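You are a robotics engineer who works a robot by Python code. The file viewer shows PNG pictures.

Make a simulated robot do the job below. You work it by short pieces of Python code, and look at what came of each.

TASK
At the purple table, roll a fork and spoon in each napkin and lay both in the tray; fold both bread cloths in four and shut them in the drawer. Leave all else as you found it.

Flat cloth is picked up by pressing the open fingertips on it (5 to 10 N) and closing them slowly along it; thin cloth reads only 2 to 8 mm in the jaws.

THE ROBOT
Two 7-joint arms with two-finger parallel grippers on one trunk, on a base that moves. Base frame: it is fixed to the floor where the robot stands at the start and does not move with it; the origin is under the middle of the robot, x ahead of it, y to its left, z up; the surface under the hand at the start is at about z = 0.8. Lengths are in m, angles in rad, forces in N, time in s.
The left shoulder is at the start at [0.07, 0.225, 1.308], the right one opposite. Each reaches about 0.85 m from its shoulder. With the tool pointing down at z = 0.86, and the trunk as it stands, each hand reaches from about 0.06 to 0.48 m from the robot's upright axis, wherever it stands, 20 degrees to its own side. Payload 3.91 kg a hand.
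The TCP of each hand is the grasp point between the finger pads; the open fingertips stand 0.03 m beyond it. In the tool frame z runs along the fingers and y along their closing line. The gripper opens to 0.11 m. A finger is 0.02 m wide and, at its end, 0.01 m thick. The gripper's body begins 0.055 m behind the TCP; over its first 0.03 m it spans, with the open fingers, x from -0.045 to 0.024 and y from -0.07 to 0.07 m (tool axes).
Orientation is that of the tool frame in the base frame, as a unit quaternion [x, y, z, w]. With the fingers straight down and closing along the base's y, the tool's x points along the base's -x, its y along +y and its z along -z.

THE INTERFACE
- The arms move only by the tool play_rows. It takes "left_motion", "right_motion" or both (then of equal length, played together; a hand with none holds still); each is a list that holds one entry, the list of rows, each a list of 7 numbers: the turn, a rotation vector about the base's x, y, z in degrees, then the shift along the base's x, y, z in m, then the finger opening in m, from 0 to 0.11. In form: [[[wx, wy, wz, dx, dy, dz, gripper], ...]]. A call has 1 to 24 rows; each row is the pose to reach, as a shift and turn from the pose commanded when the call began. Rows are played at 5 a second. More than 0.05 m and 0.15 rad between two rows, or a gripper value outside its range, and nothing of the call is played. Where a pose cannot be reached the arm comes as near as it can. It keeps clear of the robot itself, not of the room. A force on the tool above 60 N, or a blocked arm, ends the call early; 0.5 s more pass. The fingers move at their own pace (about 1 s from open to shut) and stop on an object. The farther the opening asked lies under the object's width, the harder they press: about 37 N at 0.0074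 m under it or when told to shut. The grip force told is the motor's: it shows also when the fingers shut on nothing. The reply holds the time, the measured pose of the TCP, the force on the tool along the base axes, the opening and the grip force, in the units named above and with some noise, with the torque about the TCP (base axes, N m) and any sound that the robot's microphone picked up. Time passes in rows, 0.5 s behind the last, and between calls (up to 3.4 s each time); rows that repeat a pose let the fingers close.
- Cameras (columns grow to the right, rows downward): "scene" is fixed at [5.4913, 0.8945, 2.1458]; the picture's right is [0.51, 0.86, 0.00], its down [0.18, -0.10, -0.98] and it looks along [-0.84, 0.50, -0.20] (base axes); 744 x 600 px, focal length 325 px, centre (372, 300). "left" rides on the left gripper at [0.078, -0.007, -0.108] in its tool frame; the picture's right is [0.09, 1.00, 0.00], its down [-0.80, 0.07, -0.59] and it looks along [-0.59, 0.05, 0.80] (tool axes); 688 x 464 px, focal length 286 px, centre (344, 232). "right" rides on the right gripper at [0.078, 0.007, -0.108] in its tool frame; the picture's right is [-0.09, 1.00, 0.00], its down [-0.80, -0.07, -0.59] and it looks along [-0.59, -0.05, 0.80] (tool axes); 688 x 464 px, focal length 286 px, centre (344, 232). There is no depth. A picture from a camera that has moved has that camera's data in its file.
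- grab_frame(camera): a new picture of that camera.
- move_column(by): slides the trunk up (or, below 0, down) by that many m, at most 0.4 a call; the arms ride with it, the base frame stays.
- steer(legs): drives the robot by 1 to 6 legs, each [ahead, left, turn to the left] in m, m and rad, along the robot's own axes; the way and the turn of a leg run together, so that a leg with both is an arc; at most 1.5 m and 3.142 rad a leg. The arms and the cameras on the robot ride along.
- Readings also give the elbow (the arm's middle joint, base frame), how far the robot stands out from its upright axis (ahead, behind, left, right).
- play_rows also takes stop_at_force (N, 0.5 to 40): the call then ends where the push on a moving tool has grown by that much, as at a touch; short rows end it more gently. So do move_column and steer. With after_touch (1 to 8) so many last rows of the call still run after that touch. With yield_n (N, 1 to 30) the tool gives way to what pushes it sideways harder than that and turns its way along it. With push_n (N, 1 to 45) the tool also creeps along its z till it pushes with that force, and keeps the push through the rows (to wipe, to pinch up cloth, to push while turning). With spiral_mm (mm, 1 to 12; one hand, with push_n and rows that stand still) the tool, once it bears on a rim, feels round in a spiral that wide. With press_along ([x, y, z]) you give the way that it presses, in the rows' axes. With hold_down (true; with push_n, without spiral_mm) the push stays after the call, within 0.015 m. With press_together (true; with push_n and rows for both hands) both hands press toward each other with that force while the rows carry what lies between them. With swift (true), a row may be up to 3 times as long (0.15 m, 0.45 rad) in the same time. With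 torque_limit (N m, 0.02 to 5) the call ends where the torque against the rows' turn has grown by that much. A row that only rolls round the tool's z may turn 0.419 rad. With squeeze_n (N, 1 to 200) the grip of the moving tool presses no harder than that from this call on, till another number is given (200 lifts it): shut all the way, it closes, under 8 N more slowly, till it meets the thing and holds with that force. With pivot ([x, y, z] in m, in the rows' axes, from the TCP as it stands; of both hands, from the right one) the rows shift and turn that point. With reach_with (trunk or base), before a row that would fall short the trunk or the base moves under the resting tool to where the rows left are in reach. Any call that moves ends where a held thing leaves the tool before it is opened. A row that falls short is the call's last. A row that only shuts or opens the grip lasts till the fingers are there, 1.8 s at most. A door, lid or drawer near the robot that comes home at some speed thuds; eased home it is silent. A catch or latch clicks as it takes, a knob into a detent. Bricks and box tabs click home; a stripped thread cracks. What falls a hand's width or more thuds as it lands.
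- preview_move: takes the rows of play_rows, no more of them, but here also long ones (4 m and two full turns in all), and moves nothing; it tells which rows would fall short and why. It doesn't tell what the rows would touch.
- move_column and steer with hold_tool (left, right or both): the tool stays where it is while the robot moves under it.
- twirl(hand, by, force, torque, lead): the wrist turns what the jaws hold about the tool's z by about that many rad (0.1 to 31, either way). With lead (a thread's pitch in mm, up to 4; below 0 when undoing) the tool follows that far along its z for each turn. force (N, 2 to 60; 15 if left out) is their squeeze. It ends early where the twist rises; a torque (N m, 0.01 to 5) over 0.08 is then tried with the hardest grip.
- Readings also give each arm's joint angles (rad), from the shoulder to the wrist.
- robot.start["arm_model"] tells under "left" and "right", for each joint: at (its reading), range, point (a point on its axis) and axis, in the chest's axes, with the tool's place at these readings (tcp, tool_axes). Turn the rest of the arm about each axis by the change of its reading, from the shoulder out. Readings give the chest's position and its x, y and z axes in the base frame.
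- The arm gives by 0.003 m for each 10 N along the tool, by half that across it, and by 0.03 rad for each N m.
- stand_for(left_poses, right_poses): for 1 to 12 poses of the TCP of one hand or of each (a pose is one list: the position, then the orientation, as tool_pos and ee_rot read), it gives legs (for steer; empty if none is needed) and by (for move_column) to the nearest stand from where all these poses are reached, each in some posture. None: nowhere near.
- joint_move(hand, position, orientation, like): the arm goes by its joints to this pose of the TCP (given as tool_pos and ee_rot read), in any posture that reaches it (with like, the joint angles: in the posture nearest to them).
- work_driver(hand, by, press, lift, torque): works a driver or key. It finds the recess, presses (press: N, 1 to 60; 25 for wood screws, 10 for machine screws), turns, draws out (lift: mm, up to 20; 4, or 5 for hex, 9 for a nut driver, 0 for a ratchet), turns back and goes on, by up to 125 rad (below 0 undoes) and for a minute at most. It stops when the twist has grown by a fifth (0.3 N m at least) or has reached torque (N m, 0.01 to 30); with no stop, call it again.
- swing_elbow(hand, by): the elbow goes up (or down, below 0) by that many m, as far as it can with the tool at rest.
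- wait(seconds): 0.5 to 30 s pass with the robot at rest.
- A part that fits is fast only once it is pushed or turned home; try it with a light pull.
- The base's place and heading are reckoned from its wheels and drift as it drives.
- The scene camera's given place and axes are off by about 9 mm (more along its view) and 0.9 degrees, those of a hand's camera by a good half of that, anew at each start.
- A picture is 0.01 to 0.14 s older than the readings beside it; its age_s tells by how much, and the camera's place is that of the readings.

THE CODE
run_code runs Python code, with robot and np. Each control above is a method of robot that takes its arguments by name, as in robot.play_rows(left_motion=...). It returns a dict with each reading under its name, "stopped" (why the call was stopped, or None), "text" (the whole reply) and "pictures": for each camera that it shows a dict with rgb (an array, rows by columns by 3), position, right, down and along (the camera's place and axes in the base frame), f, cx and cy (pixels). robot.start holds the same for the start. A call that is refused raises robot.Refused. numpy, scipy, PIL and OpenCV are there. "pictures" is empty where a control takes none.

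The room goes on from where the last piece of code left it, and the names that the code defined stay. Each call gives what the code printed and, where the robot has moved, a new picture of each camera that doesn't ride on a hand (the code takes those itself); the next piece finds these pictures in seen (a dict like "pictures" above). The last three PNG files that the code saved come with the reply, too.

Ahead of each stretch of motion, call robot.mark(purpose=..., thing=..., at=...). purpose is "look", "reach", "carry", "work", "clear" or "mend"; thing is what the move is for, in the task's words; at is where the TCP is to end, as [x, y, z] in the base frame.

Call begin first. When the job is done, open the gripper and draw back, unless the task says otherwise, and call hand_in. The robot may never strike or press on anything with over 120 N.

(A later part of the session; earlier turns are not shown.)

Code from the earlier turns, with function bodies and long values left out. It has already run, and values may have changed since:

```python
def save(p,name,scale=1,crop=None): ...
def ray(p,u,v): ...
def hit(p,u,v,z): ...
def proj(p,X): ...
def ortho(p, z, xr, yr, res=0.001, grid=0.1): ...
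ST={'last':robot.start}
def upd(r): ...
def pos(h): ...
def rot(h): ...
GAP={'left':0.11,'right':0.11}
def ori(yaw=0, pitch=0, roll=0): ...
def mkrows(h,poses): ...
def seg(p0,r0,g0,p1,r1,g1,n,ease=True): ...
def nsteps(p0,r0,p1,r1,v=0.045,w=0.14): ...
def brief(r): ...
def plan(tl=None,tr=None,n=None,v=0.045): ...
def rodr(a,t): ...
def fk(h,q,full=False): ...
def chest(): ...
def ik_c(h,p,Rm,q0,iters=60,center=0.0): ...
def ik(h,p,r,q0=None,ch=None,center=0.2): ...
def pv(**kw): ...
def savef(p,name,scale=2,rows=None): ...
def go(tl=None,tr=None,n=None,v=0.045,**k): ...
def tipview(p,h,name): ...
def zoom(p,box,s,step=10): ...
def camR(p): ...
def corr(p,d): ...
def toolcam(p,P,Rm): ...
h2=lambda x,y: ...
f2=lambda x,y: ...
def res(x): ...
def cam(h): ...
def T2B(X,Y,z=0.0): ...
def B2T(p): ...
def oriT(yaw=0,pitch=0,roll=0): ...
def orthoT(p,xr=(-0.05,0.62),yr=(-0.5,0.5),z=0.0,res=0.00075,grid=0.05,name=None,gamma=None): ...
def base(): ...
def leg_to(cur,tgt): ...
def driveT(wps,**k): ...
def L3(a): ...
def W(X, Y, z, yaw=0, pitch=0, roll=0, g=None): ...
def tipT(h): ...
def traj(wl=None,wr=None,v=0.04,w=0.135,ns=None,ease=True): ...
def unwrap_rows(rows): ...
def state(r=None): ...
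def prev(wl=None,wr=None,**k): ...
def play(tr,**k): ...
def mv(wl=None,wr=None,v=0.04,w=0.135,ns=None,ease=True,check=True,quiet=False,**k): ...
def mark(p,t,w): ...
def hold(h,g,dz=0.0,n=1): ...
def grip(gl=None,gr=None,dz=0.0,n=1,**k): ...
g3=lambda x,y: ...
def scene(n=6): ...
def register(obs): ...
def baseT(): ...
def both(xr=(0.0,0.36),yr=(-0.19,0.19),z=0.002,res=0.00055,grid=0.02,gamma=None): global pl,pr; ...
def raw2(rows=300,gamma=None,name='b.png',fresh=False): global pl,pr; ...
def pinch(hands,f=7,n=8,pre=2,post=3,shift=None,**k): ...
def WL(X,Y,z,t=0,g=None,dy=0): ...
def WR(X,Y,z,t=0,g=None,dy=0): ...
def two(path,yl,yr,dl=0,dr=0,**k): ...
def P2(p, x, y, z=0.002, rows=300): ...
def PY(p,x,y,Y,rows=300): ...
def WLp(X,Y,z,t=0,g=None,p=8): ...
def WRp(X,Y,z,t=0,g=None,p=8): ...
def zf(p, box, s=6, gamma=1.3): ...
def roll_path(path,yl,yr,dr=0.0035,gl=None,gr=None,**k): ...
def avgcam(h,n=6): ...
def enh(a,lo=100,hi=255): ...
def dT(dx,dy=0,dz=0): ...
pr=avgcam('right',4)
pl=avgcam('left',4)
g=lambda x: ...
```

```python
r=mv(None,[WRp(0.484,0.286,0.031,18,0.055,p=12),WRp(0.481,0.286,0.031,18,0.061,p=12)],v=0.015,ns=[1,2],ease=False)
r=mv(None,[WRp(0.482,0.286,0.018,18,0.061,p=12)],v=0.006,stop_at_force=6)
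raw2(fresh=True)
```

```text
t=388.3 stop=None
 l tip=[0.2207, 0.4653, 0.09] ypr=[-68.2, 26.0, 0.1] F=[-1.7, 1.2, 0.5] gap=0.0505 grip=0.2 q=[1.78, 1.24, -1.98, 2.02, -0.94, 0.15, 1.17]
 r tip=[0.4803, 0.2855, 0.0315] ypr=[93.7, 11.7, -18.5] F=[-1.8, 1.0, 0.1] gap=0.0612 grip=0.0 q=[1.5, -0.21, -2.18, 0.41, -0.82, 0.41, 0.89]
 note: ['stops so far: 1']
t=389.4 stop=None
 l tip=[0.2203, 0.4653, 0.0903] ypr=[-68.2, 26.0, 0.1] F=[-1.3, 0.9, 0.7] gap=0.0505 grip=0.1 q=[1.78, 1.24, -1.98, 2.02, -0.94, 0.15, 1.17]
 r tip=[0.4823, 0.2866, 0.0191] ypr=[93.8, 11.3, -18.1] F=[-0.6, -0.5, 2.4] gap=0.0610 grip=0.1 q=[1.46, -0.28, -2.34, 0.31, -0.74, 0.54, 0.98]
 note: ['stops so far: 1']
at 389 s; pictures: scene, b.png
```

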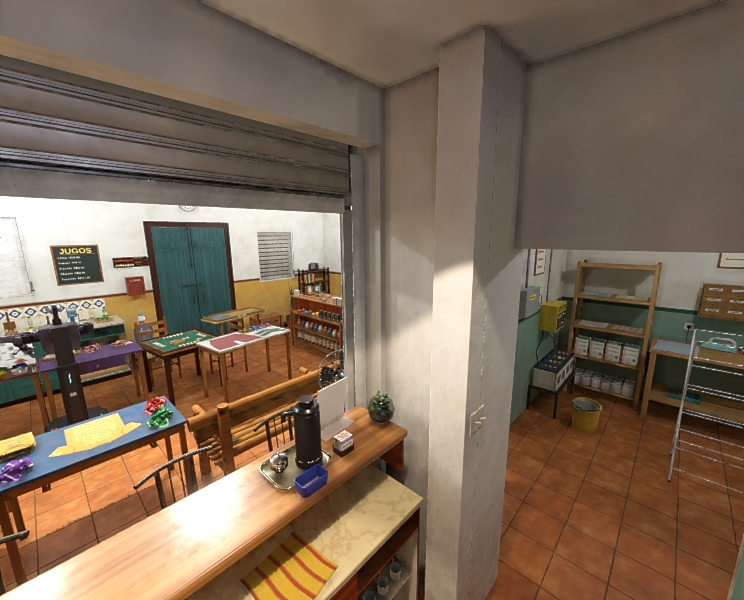

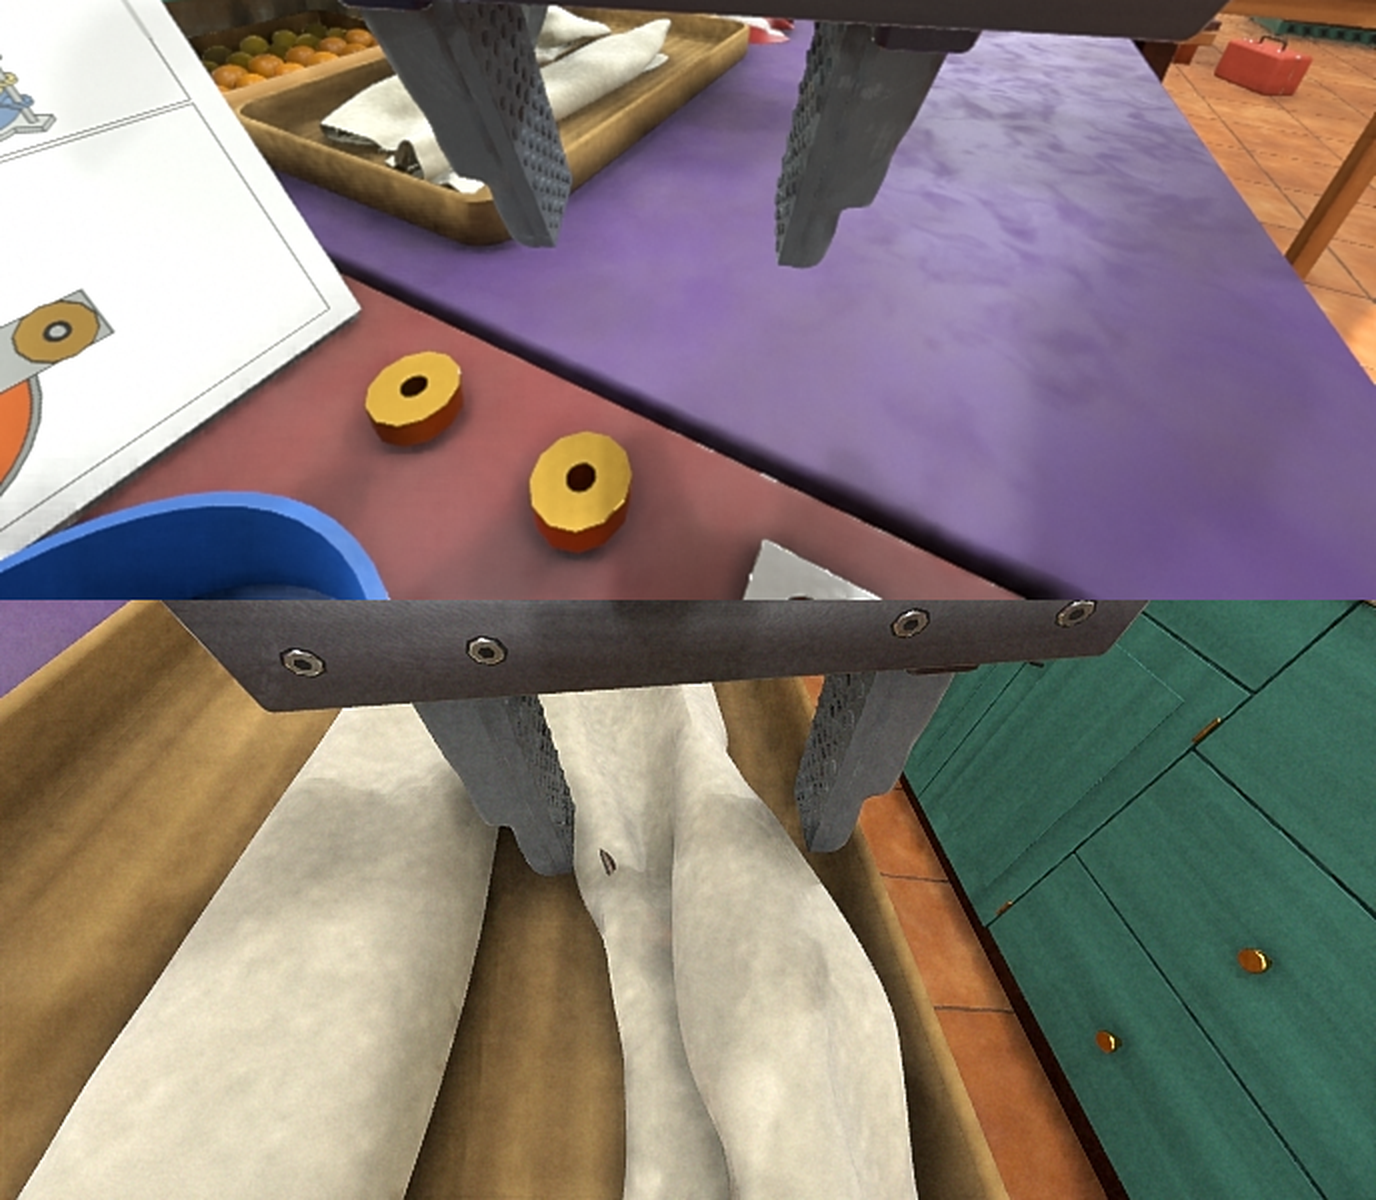

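```python
r=mv(None,[WRp(0.484,0.286,0.019,18,0.05,p=12),WRp(0.490,0.286,0.0165,20,0.03,p=12),WRp(0.494,0.286,0.0135,21,0.008,p=12),WRp(0.494,0.286,0.0125,21,0.0,p=12)],ns=[2,5,5,3],ease=False,squeeze_n=18)
raw2(fresh=True)
```

```text
t=392.8 stop=None
 l tip=[0.2204, 0.4653, 0.0901] ypr=[-68.2, 26.0, 0.1] F=[-2.1, 1.1, 0.7] gap=0.0505 grip=0.0 q=[1.78, 1.24, -1.98, 2.02, -0.94, 0.16, 1.17]
 r tip=[0.495, 0.2853, 0.0124] ypr=[94.1, 11.1, -21.7] F=[-0.1, 0.8, 3.2] gap=0.0110 grip=16.5 q=[1.43, -0.28, -2.33, 0.28, -0.7, 0.48, 0.98]
 note: ['stops so far: 1']
at 393 s; pictures: scene, b.png
```

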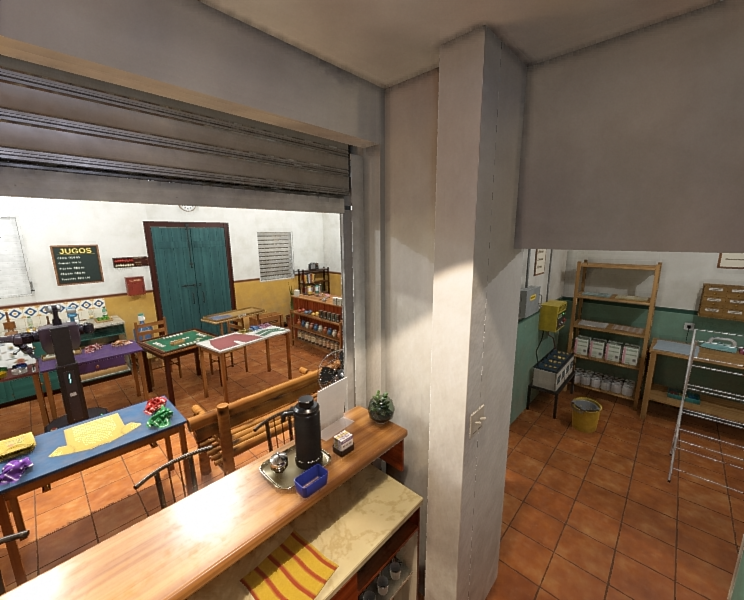

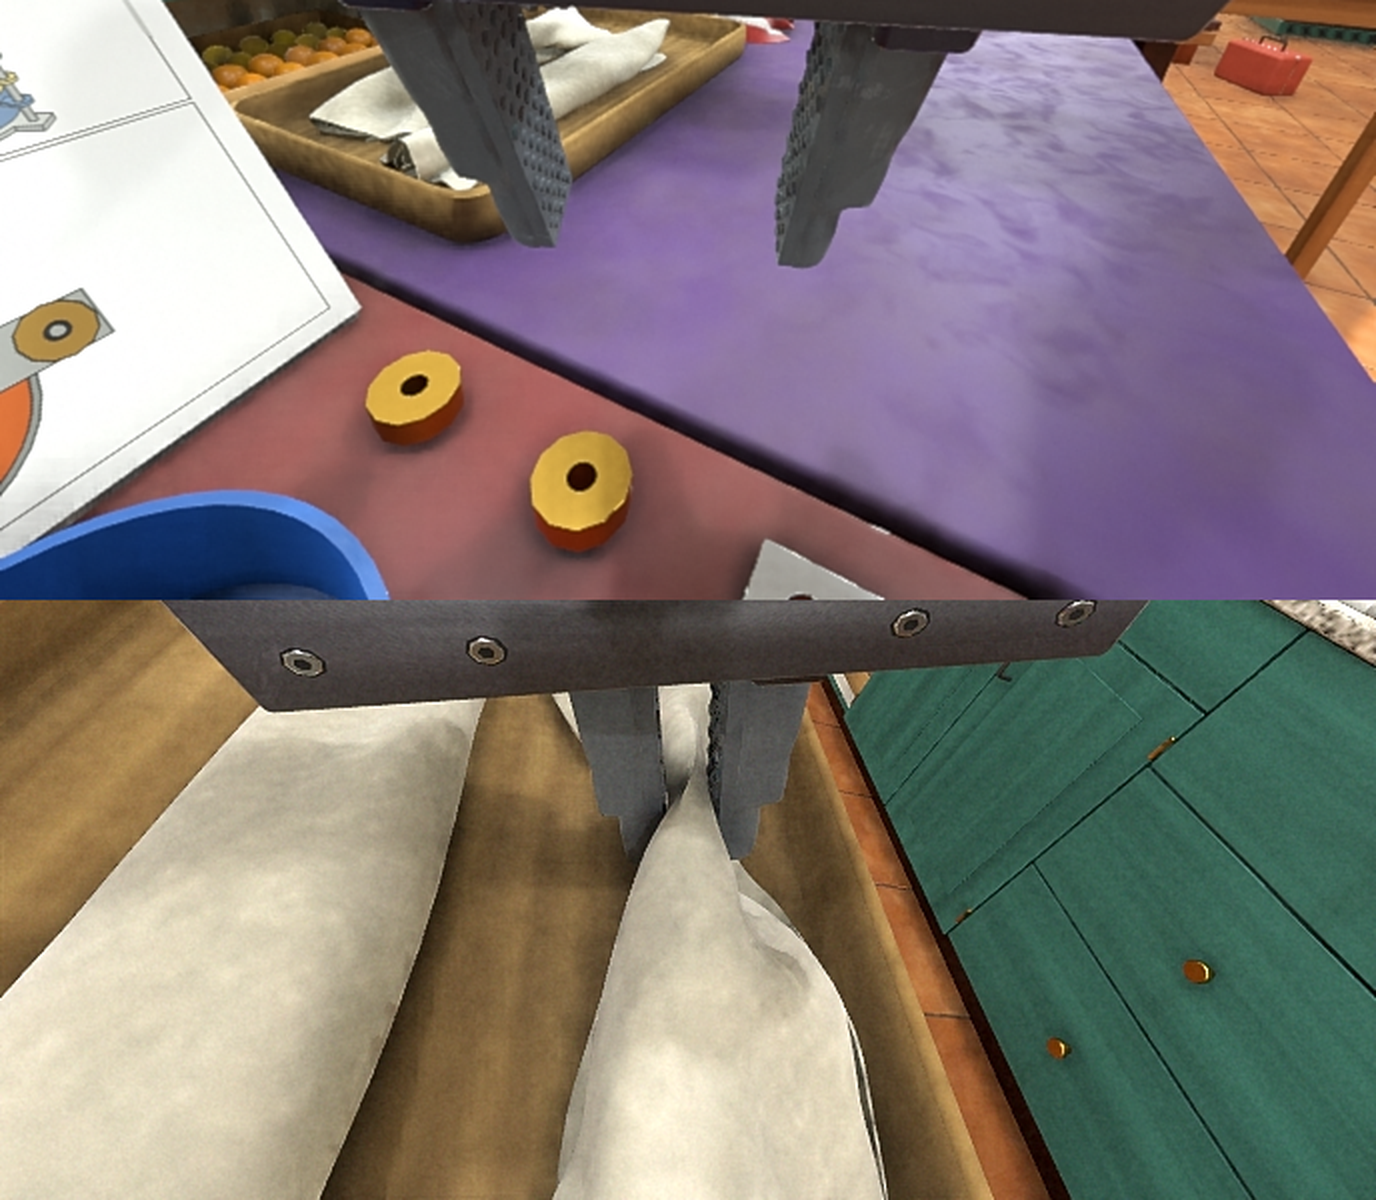

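```python
mark('mend','napkin roll: lift out of the tray to wind it tighter',WRp(0.21,0.286,0.012,0,p=0))
r=mv(None,[WRp(0.489,0.286,0.04,20,0.0,p=11),WRp(0.478,0.286,0.09,17,p=8)],v=0.015,squeeze_n=25)
raw2(fresh=True)
```

```text
t=395.2 stop=None
 l tip=[0.2206, 0.4655, 0.09] ypr=[-68.2, 26.0, 0.1] F=[-2.5, 1.1, 1.3] gap=0.0505 grip=0.1 q=[1.78, 1.24, -1.98, 2.02, -0.94, 0.15, 1.17]
 r tip=[0.4769, 0.2869, 0.0888] ypr=[92.8, 7.9, -17.2] F=[-1.8, -0.2, -2.8] gap=0.0046 grip=21.5 q=[1.64, -0.24, -2.25, 0.47, -0.92, 0.5, 0.96]
 note: ['stops so far: 1']
at 395 s; pictures: scene, b.png
```

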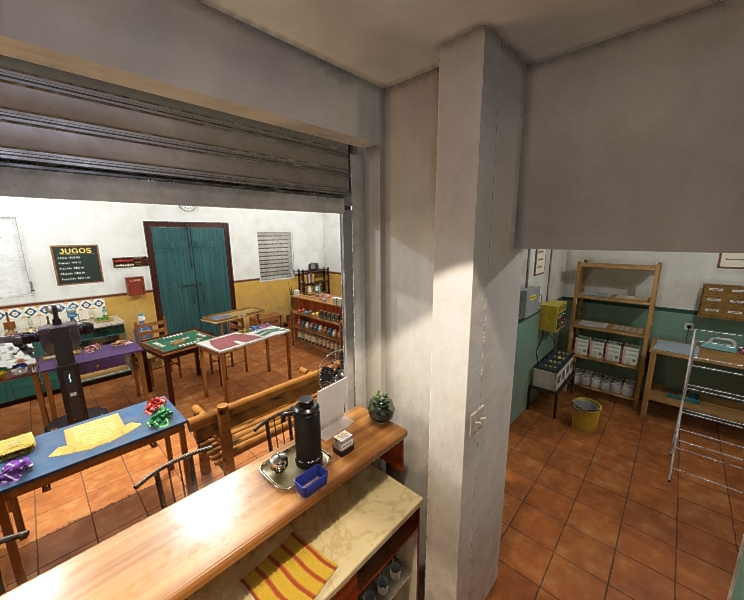

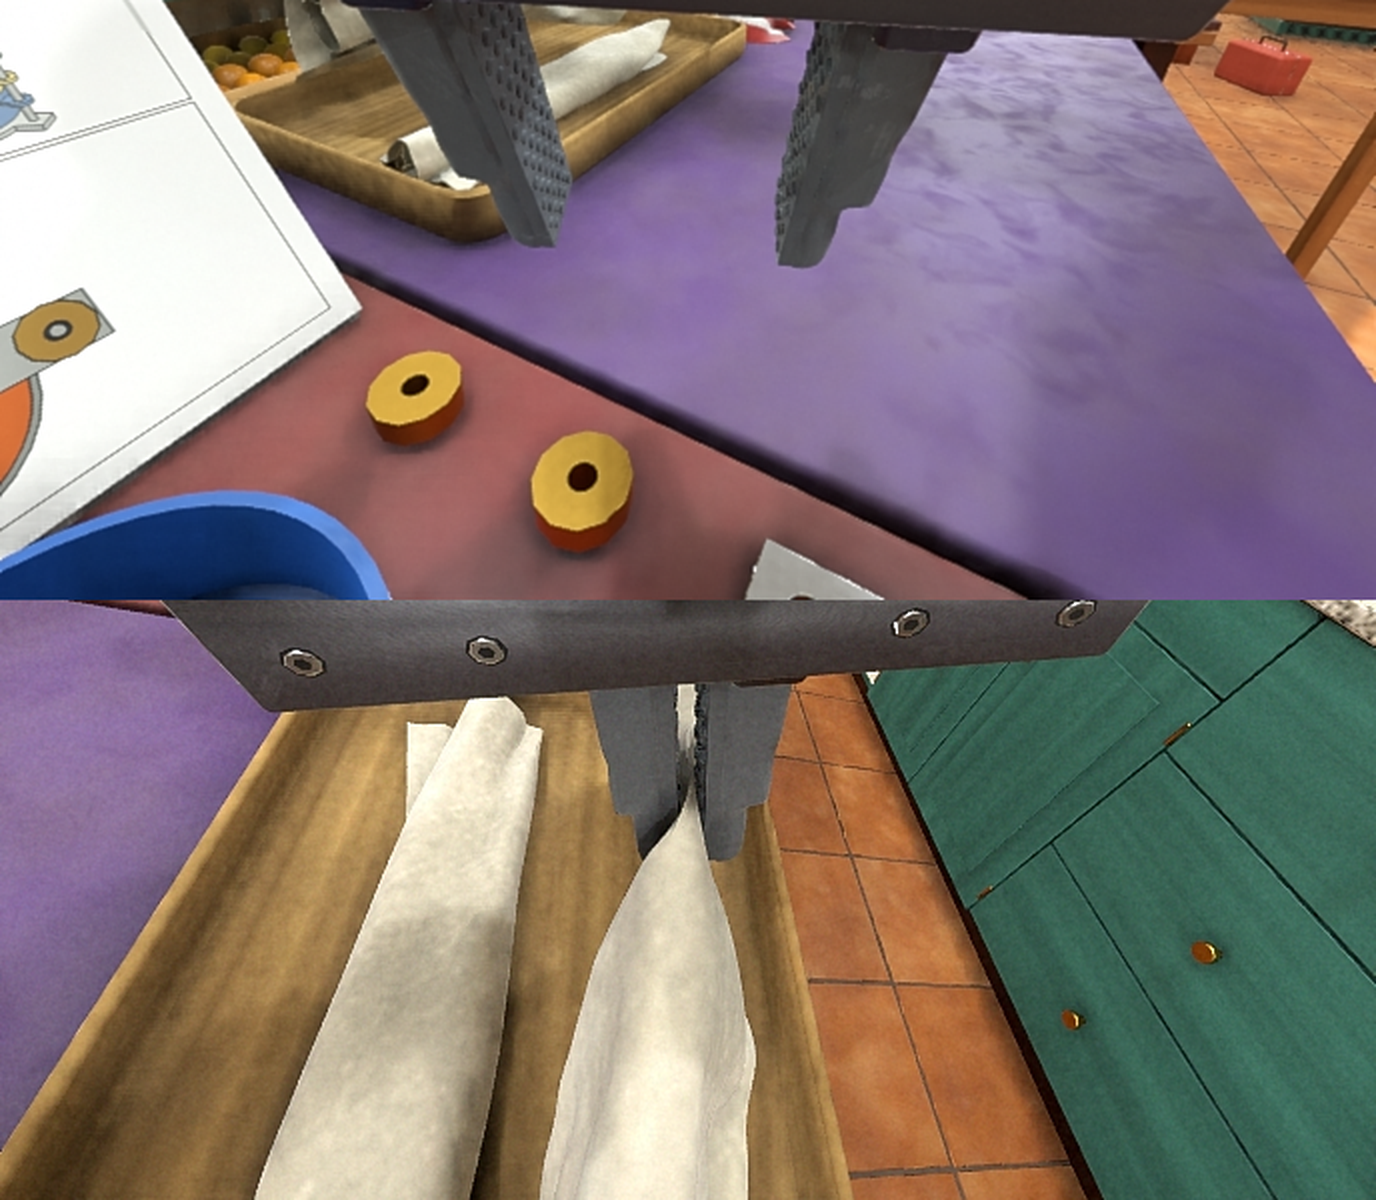

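```python
r=mv(None,[WRp(0.44,0.284,0.105,12,p=6),WRp(0.34,0.28,0.10,4,p=3),WRp(0.275,0.277,0.075,0,p=0)],v=0.025)
raw2(fresh=True)
```

```text
t=398.5 stop=None
 l tip=[0.2207, 0.4653, 0.0899] ypr=[-68.2, 26.0, 0.1] F=[-2.3, 0.8, 1.4] gap=0.0505 grip=0.1 q=[1.78, 1.24, -1.98, 2.02, -0.94, 0.16, 1.17]
 r tip=[0.2754, 0.2766, 0.0749] ypr=[89.7, -0.1, 0.2] F=[-0.4, -1.1, -1.6] gap=0.0046 grip=21.5 q=[1.78, 0.03, -1.99, 1.31, -1.22, 0.3, 1.3]
 note: ['stops so far: 1']
at 399 s; pictures: scene, b.png
```

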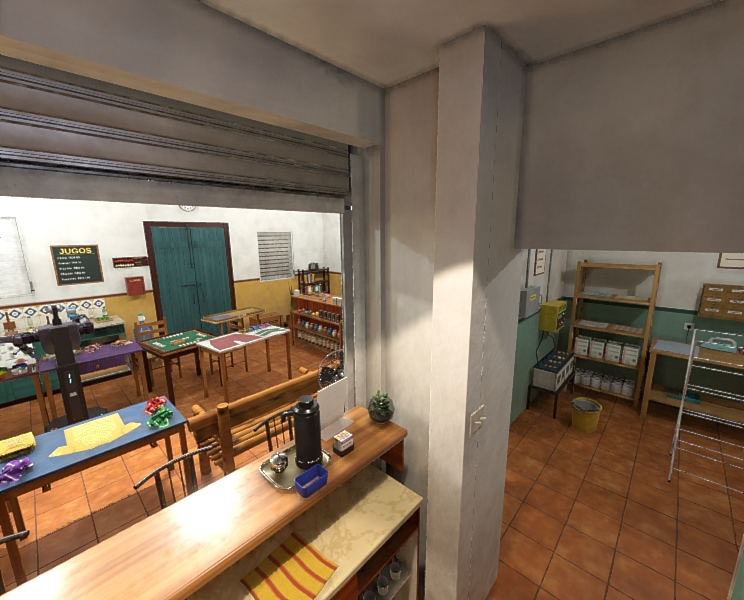

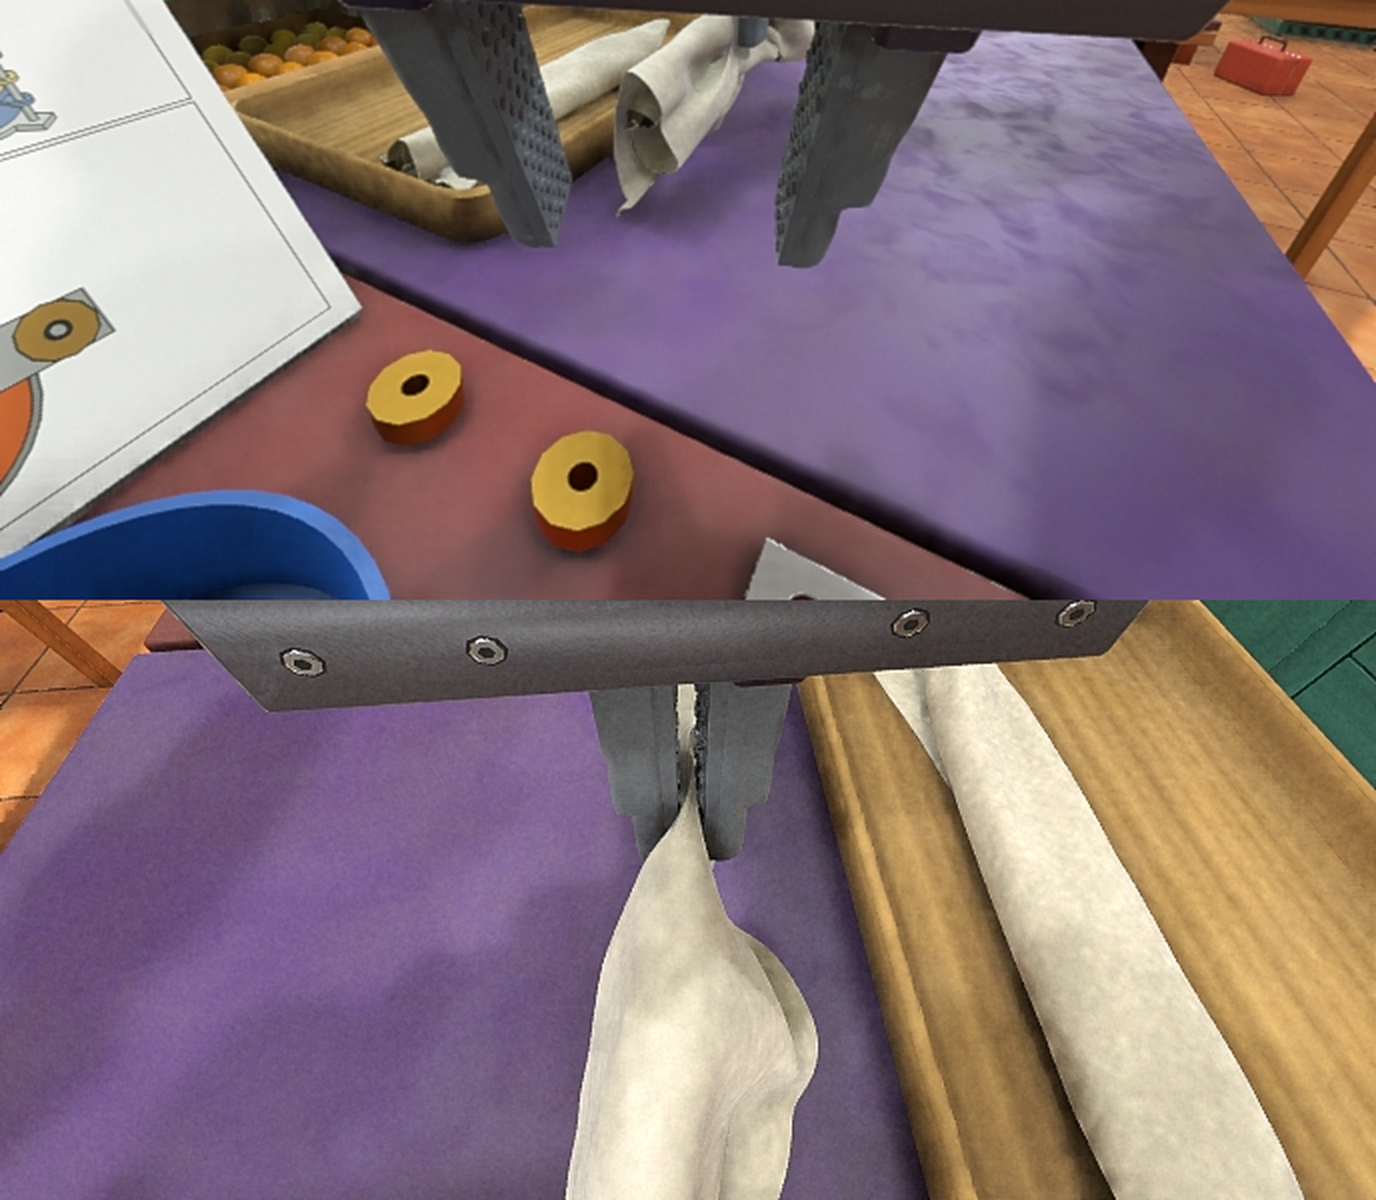

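```python
r=mv(None,[WRp(0.25,0.277,0.05,0,p=0),WRp(0.215,0.277,0.028,0,p=0)],v=0.02)
r=mv(None,[WRp(0.195,0.277,0.014,0,p=0)],v=0.008,stop_at_force=5)
raw2(fresh=True)
```

```text
t=399.8 stop=None
 l tip=[0.2207, 0.4652, 0.09] ypr=[-68.2, 26.0, 0.1] F=[-2.3, 0.8, 1.4] gap=0.0505 grip=0.1 q=[1.78, 1.24, -1.98, 2.02, -0.94, 0.16, 1.17]
 r tip=[0.2143, 0.2769, 0.0284] ypr=[90.2, -0.1, 0.1] F=[-1.5, -0.4, -0.6] gap=0.0044 grip=21.4 q=[1.7, 0.08, -2.0, 1.53, -1.16, 0.14, 1.45]
 note: ['stops so far: 1']
t=401.5 stop=None
 l tip=[0.2206, 0.4654, 0.09] ypr=[-68.2, 26.0, 0.1] F=[-2.3, 0.9, 1.4] gap=0.0505 grip=0.1 q=[1.78, 1.24, -1.98, 2.02, -0.94, 0.16, 1.17]
 r tip=[0.195, 0.2772, 0.0141] ypr=[89.7, -0.1, 0.1] F=[-1.4, -1.6, 1.1] gap=0.0046 grip=21.7 q=[1.67, 0.09, -2.0, 1.58, -1.15, 0.09, 1.5]
 note: ['stops so far: 1']
at 402 s; pictures: scene, b.png
```

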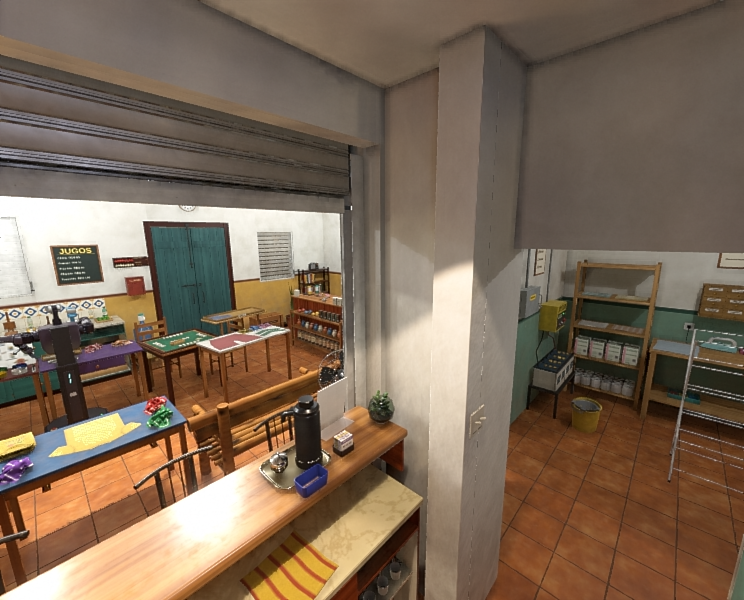

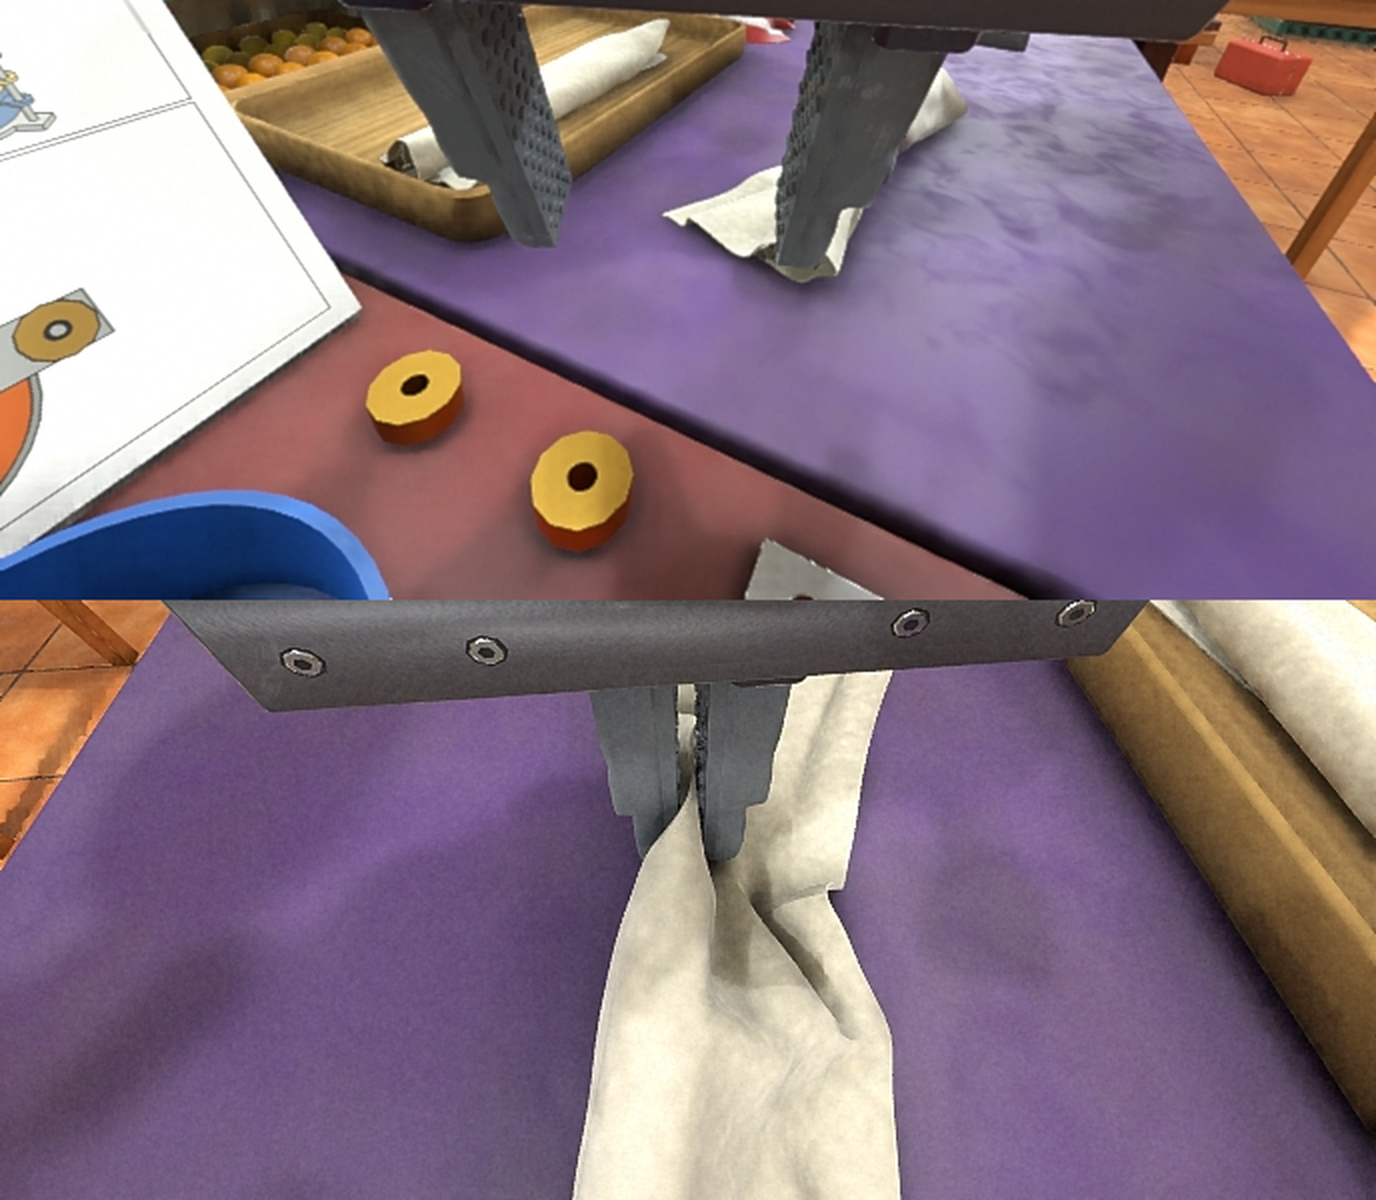

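```python
print(P2(pl,665,215),P2(pl,838,275))
wl=WLp(0.255,0.362,0.055,0,0.026); wr=WRp(0.228,0.15,0.06,0,0.026)
mark('reach','napkin tail hem',wl)
r=mv([W(0.22,0.465,0.09,-68,26,0,0.045),W(0.225,0.455,0.088,-71,24,0,0.04),WLp(0.24,0.415,0.075,0,0.03,p=14),wl],[WRp(0.195,0.277,0.014,0,0.026,p=0),WRp(0.196,0.276,0.06,0,0.03,p=0),WRp(0.21,0.215,0.072,0,0.028,p=4),wr],v=0.025,ns=[3,None,None,None],ease=False)
raw2(fresh=True)
both((0.12,0.34),(0.08,0.46))
```

```text
[0.2813 0.353  0.002 ] [0.1914 0.3563 0.002 ]
t=405.6 stop=None
 l tip=[0.2551, 0.3615, 0.0555] ypr=[-90.1, 8.1, 0.1] F=[-2.3, 2.3, 0.7] gap=0.0276 grip=0.1 q=[1.74, 0.57, -1.99, 1.69, -1.11, 0.17, 1.12]
 r tip=[0.2277, 0.1495, 0.0597] ypr=[90.3, 7.8, -0.3] F=[-0.8, -0.6, -0.8] gap=0.0249 grip=0.1 q=[1.8, 0.6, -2.03, 1.82, -1.08, 0.14, 1.22]
 note: ['stops so far: 1']
at 406 s; pictures: scene, b.png, a.png
```

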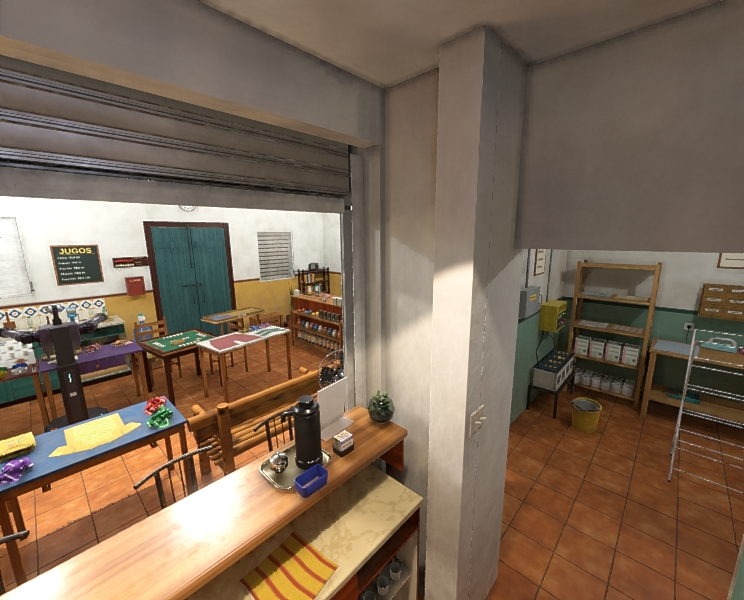

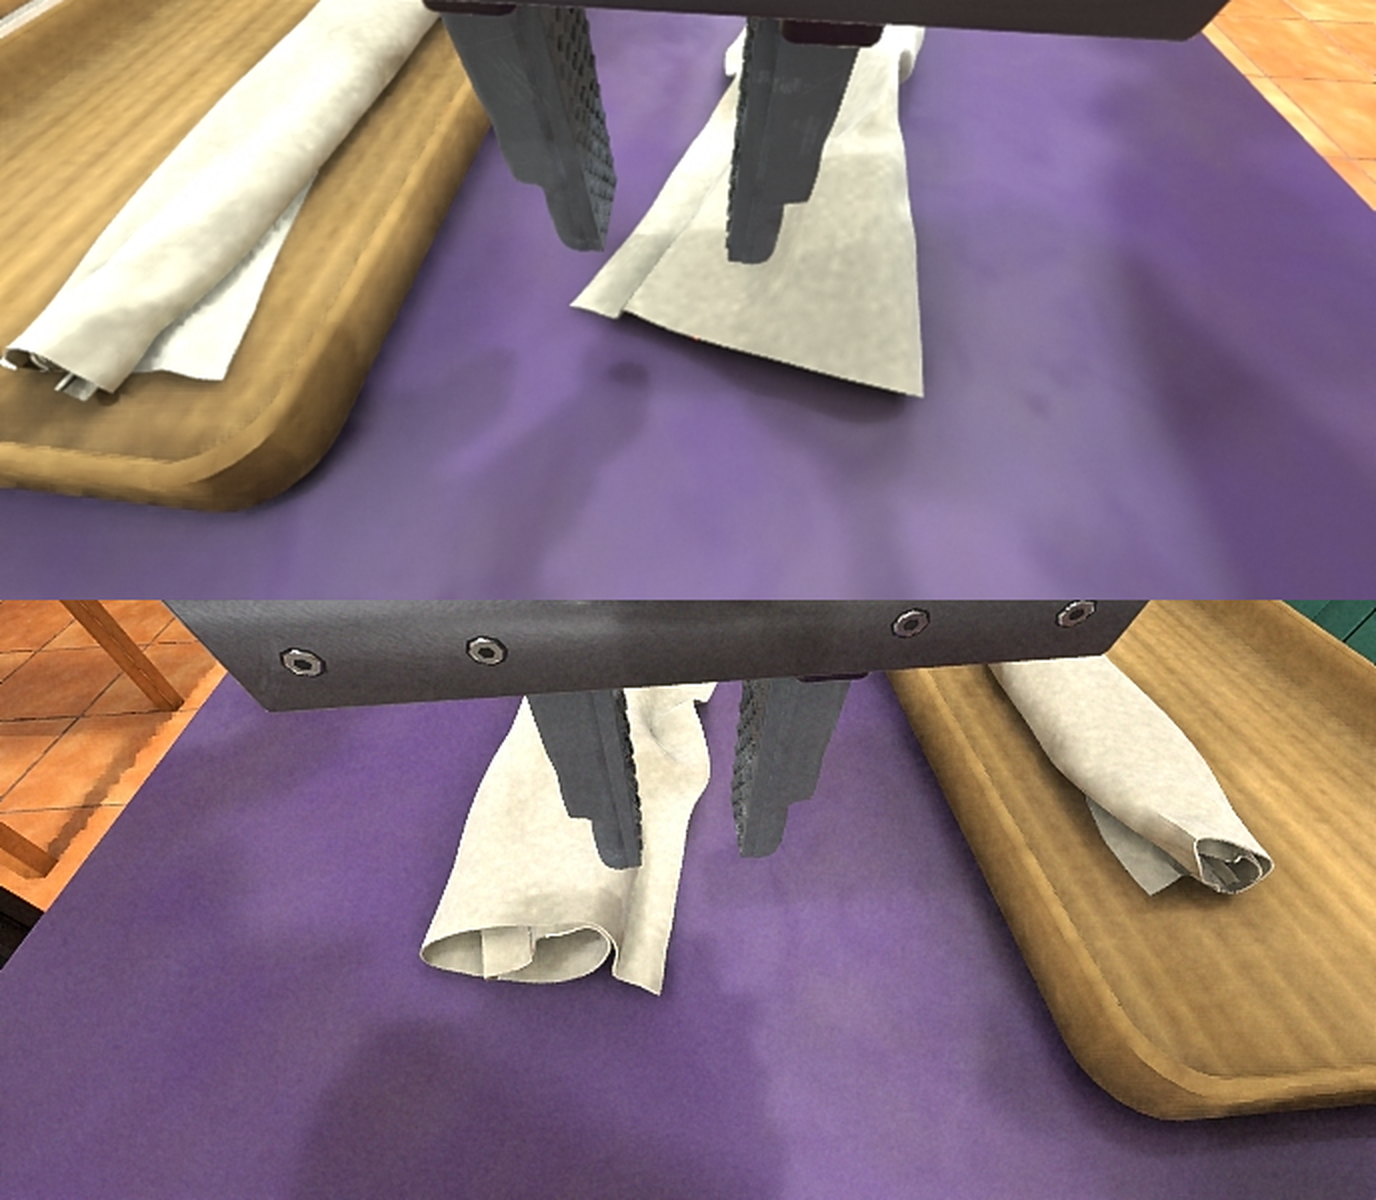

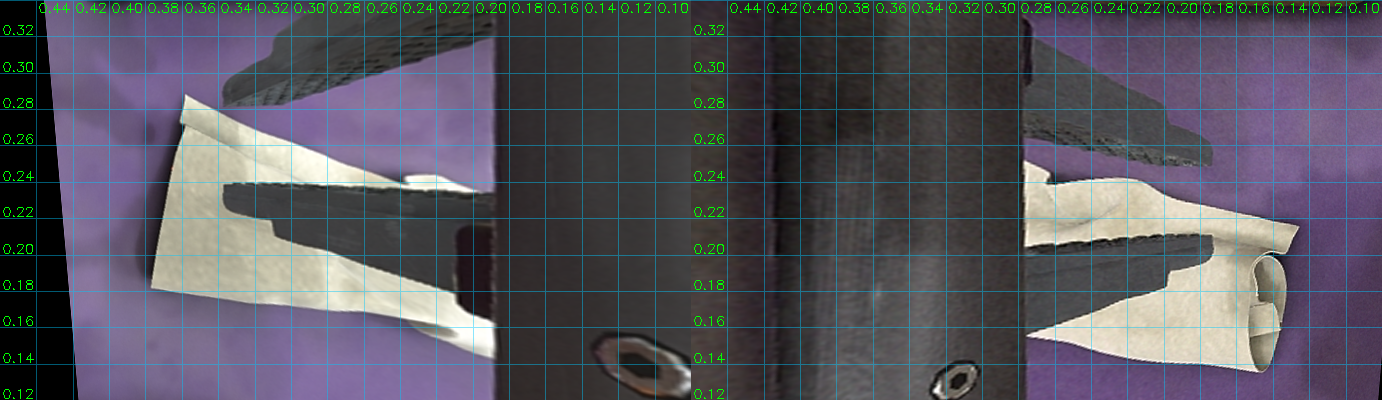

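```python
print(ST['last']["right joints allow a turn about the tool's z of"], ST['last']["left joints allow a turn about the tool's z of"])
for yw in (167,-13):
    mid=(90+yw)/2
    print(yw,prev(None,[W(0.222,0.152,0.05,mid,4,0,0.026),W(0.217,0.153,0.03,yw,0,0,0.026),W(0.217,0.153,0.004,yw,0,0,0.026),W(0.15,0.16,0.11,yw+10,0,0),W(0.05,0.16,0.02,yw+13,0,0)])[1][:200])
print([P2(pr,*q) for q in ((660,994),(614,976),(612,945),(668,930),(685,850),(622,915))])
print([P2(pl,*q) for q in ((571,305),(620,317),(650,215),(923,397))])
```

```text
[1.92, -4.363] [4.363, -1.92]
167 every row is in reach
-13 right hand would fall short: row 17, 18, 19, 20, 21, 22 (row 17: joint 5, 7 at its end (1 is at the shoulder); short by 0.021 m and 0.017 rad; another posture of the arm reaches the last pose; with re
[array([0.2158, 0.1261, 0.002 ]), array([0.201 , 0.1331, 0.002 ]), array([0.2002, 0.1437, 0.002 ]), array([0.2196, 0.1474, 0.002 ]), array([0.2279, 0.1792, 0.002 ]), array([0.2036, 0.1544, 0.002 ])]
[array([0.2881, 0.3581, 0.002 ]), array([0.2719, 0.3608, 0.002 ]), array([0.2677, 0.3205, 0.002 ]), array([0.1819, 0.3771, 0.002 ])]
at 406 s; pictures: scene
```

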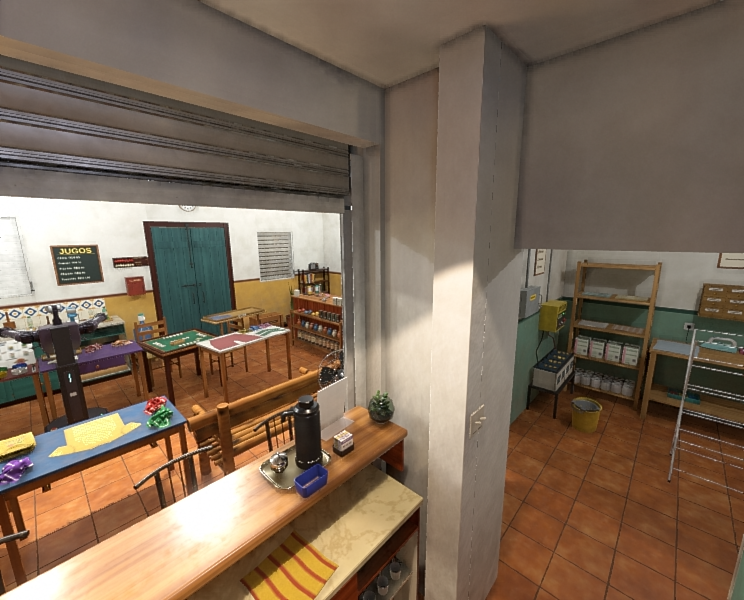

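```python
r=mv([W(0.262,0.35,0.04,-99,8,0,0.024),W(0.265,0.346,0.022,-106,8,0,0.024),W(0.265,0.346,0.004,-106,8,0,0.024)],[W(0.222,0.15,0.05,130,4,0,0.024),W(0.2175,0.150,0.028,167,0,0,0.024),W(0.2175,0.150,0.0035,167,0,0,0.024)],v=0.015)
raw2(fresh=True)
```

```text
t=410.1 stop=None
 l tip=[0.265, 0.346, 0.0041] ypr=[-106.1, 7.9, -0.0] F=[0.3, 2.3, 2.0] gap=0.0245 grip=0.0 q=[1.66, 0.44, -2.06, 1.53, -1.02, 0.19, 0.82]
 r tip=[0.2182, 0.1508, 0.0032] ypr=[166.7, 0.3, -0.0] F=[-1.9, -1.1, -0.9] gap=0.0238 grip=0.1 q=[1.81, 0.38, -2.23, 1.75, -0.97, 0.12, 0.01]
 note: ['stops so far: 1']
at 410 s; pictures: scene, b.png
```

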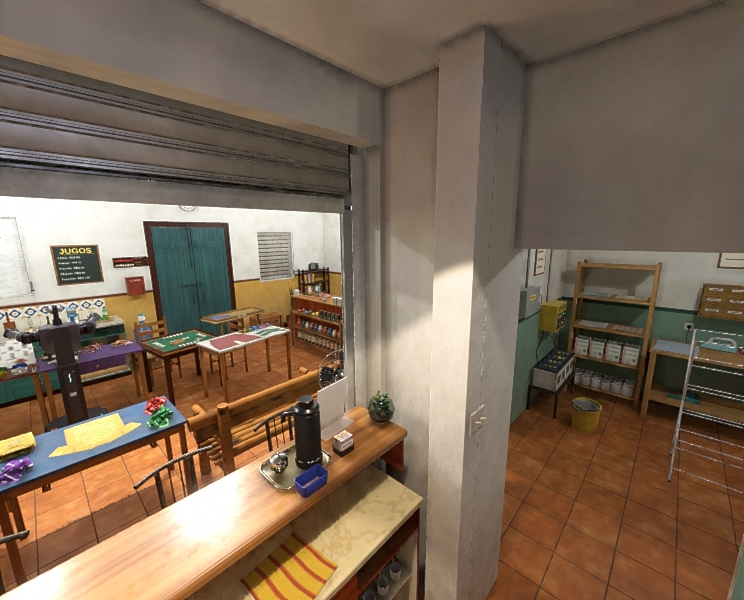

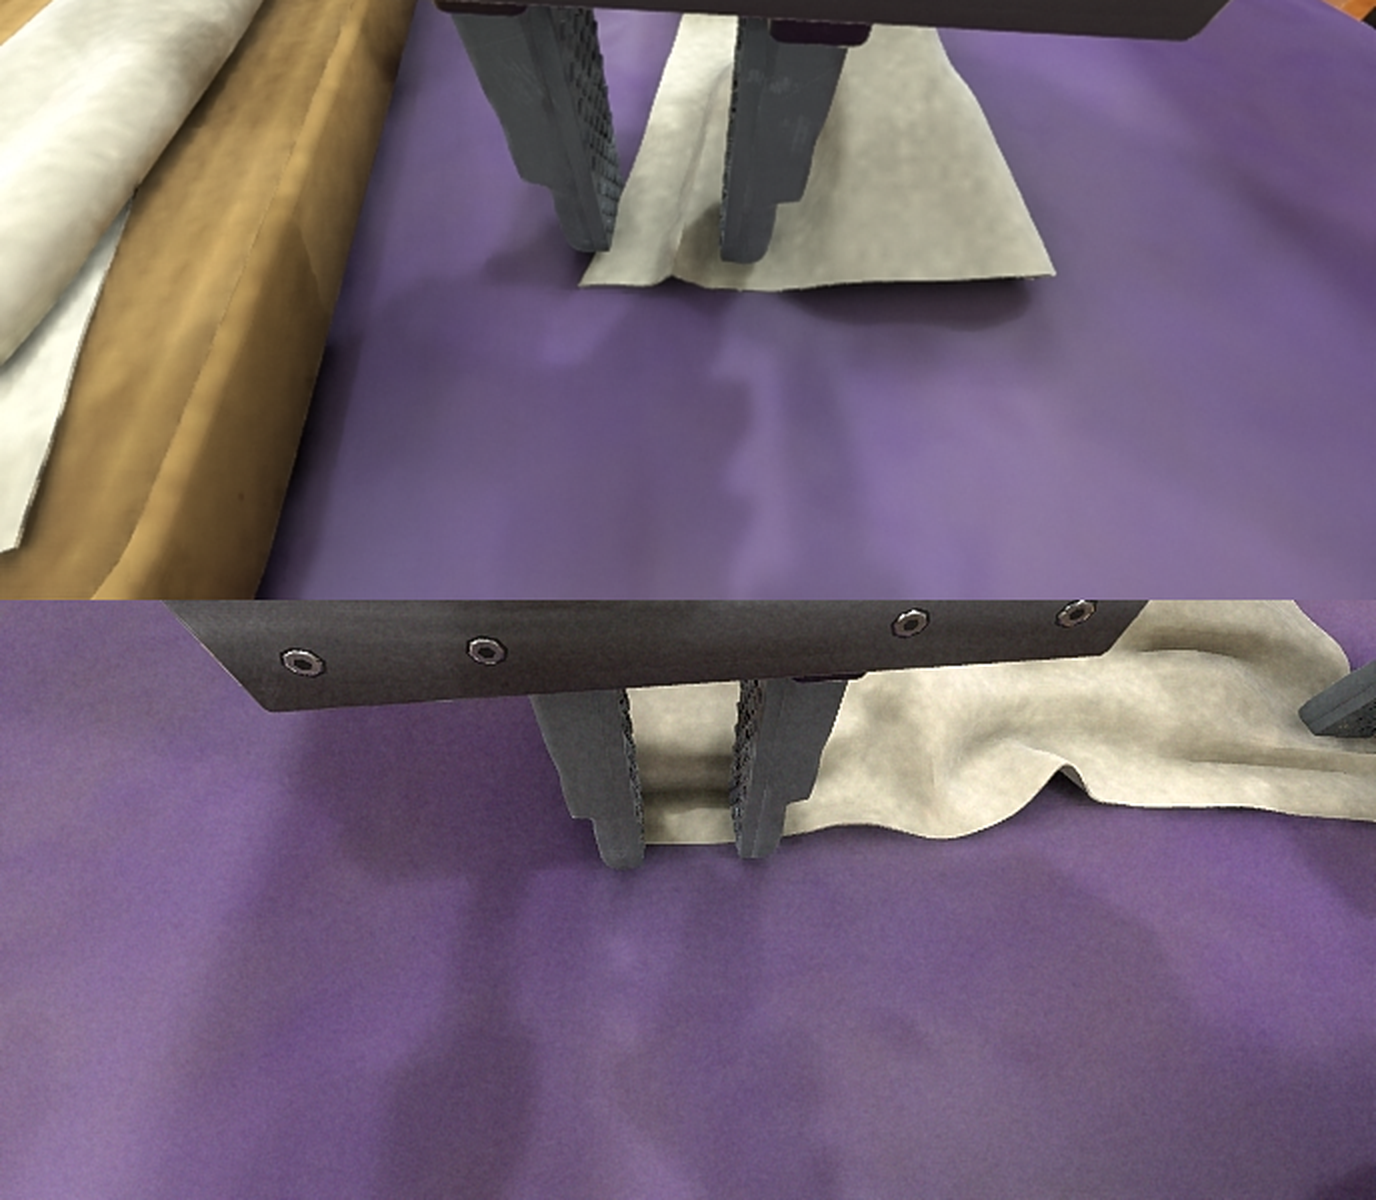

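```python
r=pinch(['left','right'],f=6,n=6,pre=2,post=2)
if r['stopped']:
    GAP['left']=0.004; GAP['right']=0.004; r=grip(0.0,0.0,n=2)
print(r['left_finger_gap'],r['right_finger_gap'])
if r['left_finger_gap']>0.001 and r['right_finger_gap']>0.001:
    mark('mend','napkin: open it to roll it anew',W(0.06,0.37,0.02,-90,8))
    r=mv([W(0.26,0.349,0.035,-104,8,0,0.0),W(0.225,0.358,0.075,-100,8),W(0.18,0.365,0.092,-98,8)],[W(0.212,0.151,0.035,167,0,0,0.0),W(0.18,0.157,0.072,169,0),W(0.138,0.163,0.09,170,0)],v=0.018)
raw2(fresh=True)
```

```text
t=412.8 stop=None
 l tip=[0.2649, 0.3449, 0.0029] ypr=[-106.1, 7.8, 0.1] F=[-0.6, 1.8, 5.5] gap=0.0021 grip=22.2 q=[1.66, 0.44, -2.06, 1.52, -1.02, 0.19, 0.82]
 r tip=[0.2185, 0.151, 0.0014] ypr=[166.9, 0.3, -0.2] F=[-0.8, 0.4, 6.3] gap=0.0017 grip=22.2 q=[1.8, 0.38, -2.23, 1.74, -0.97, 0.12, -0.0]
 note: ['stops so far: 1']
0.0021 0.0017
t=415.1 stop=None
 l tip=[0.1791, 0.3649, 0.0903] ypr=[-98.1, 8.4, -0.0] F=[-2.3, 3.2, 0.5] gap=0.0021 grip=21.9 q=[1.82, 0.71, -1.94, 2.02, -1.18, 0.14, 1.14]
 r tip=[0.1375, 0.1625, 0.087] ypr=[169.9, 0.1, 0.1] F=[-0.7, -4.0, 0.0] gap=0.0017 grip=22.3 q=[1.99, 0.47, -2.09, 2.13, -1.1, 0.15, 0.21]
 note: ['stops so far: 1']
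at 415 s; pictures: scene, b.png
```

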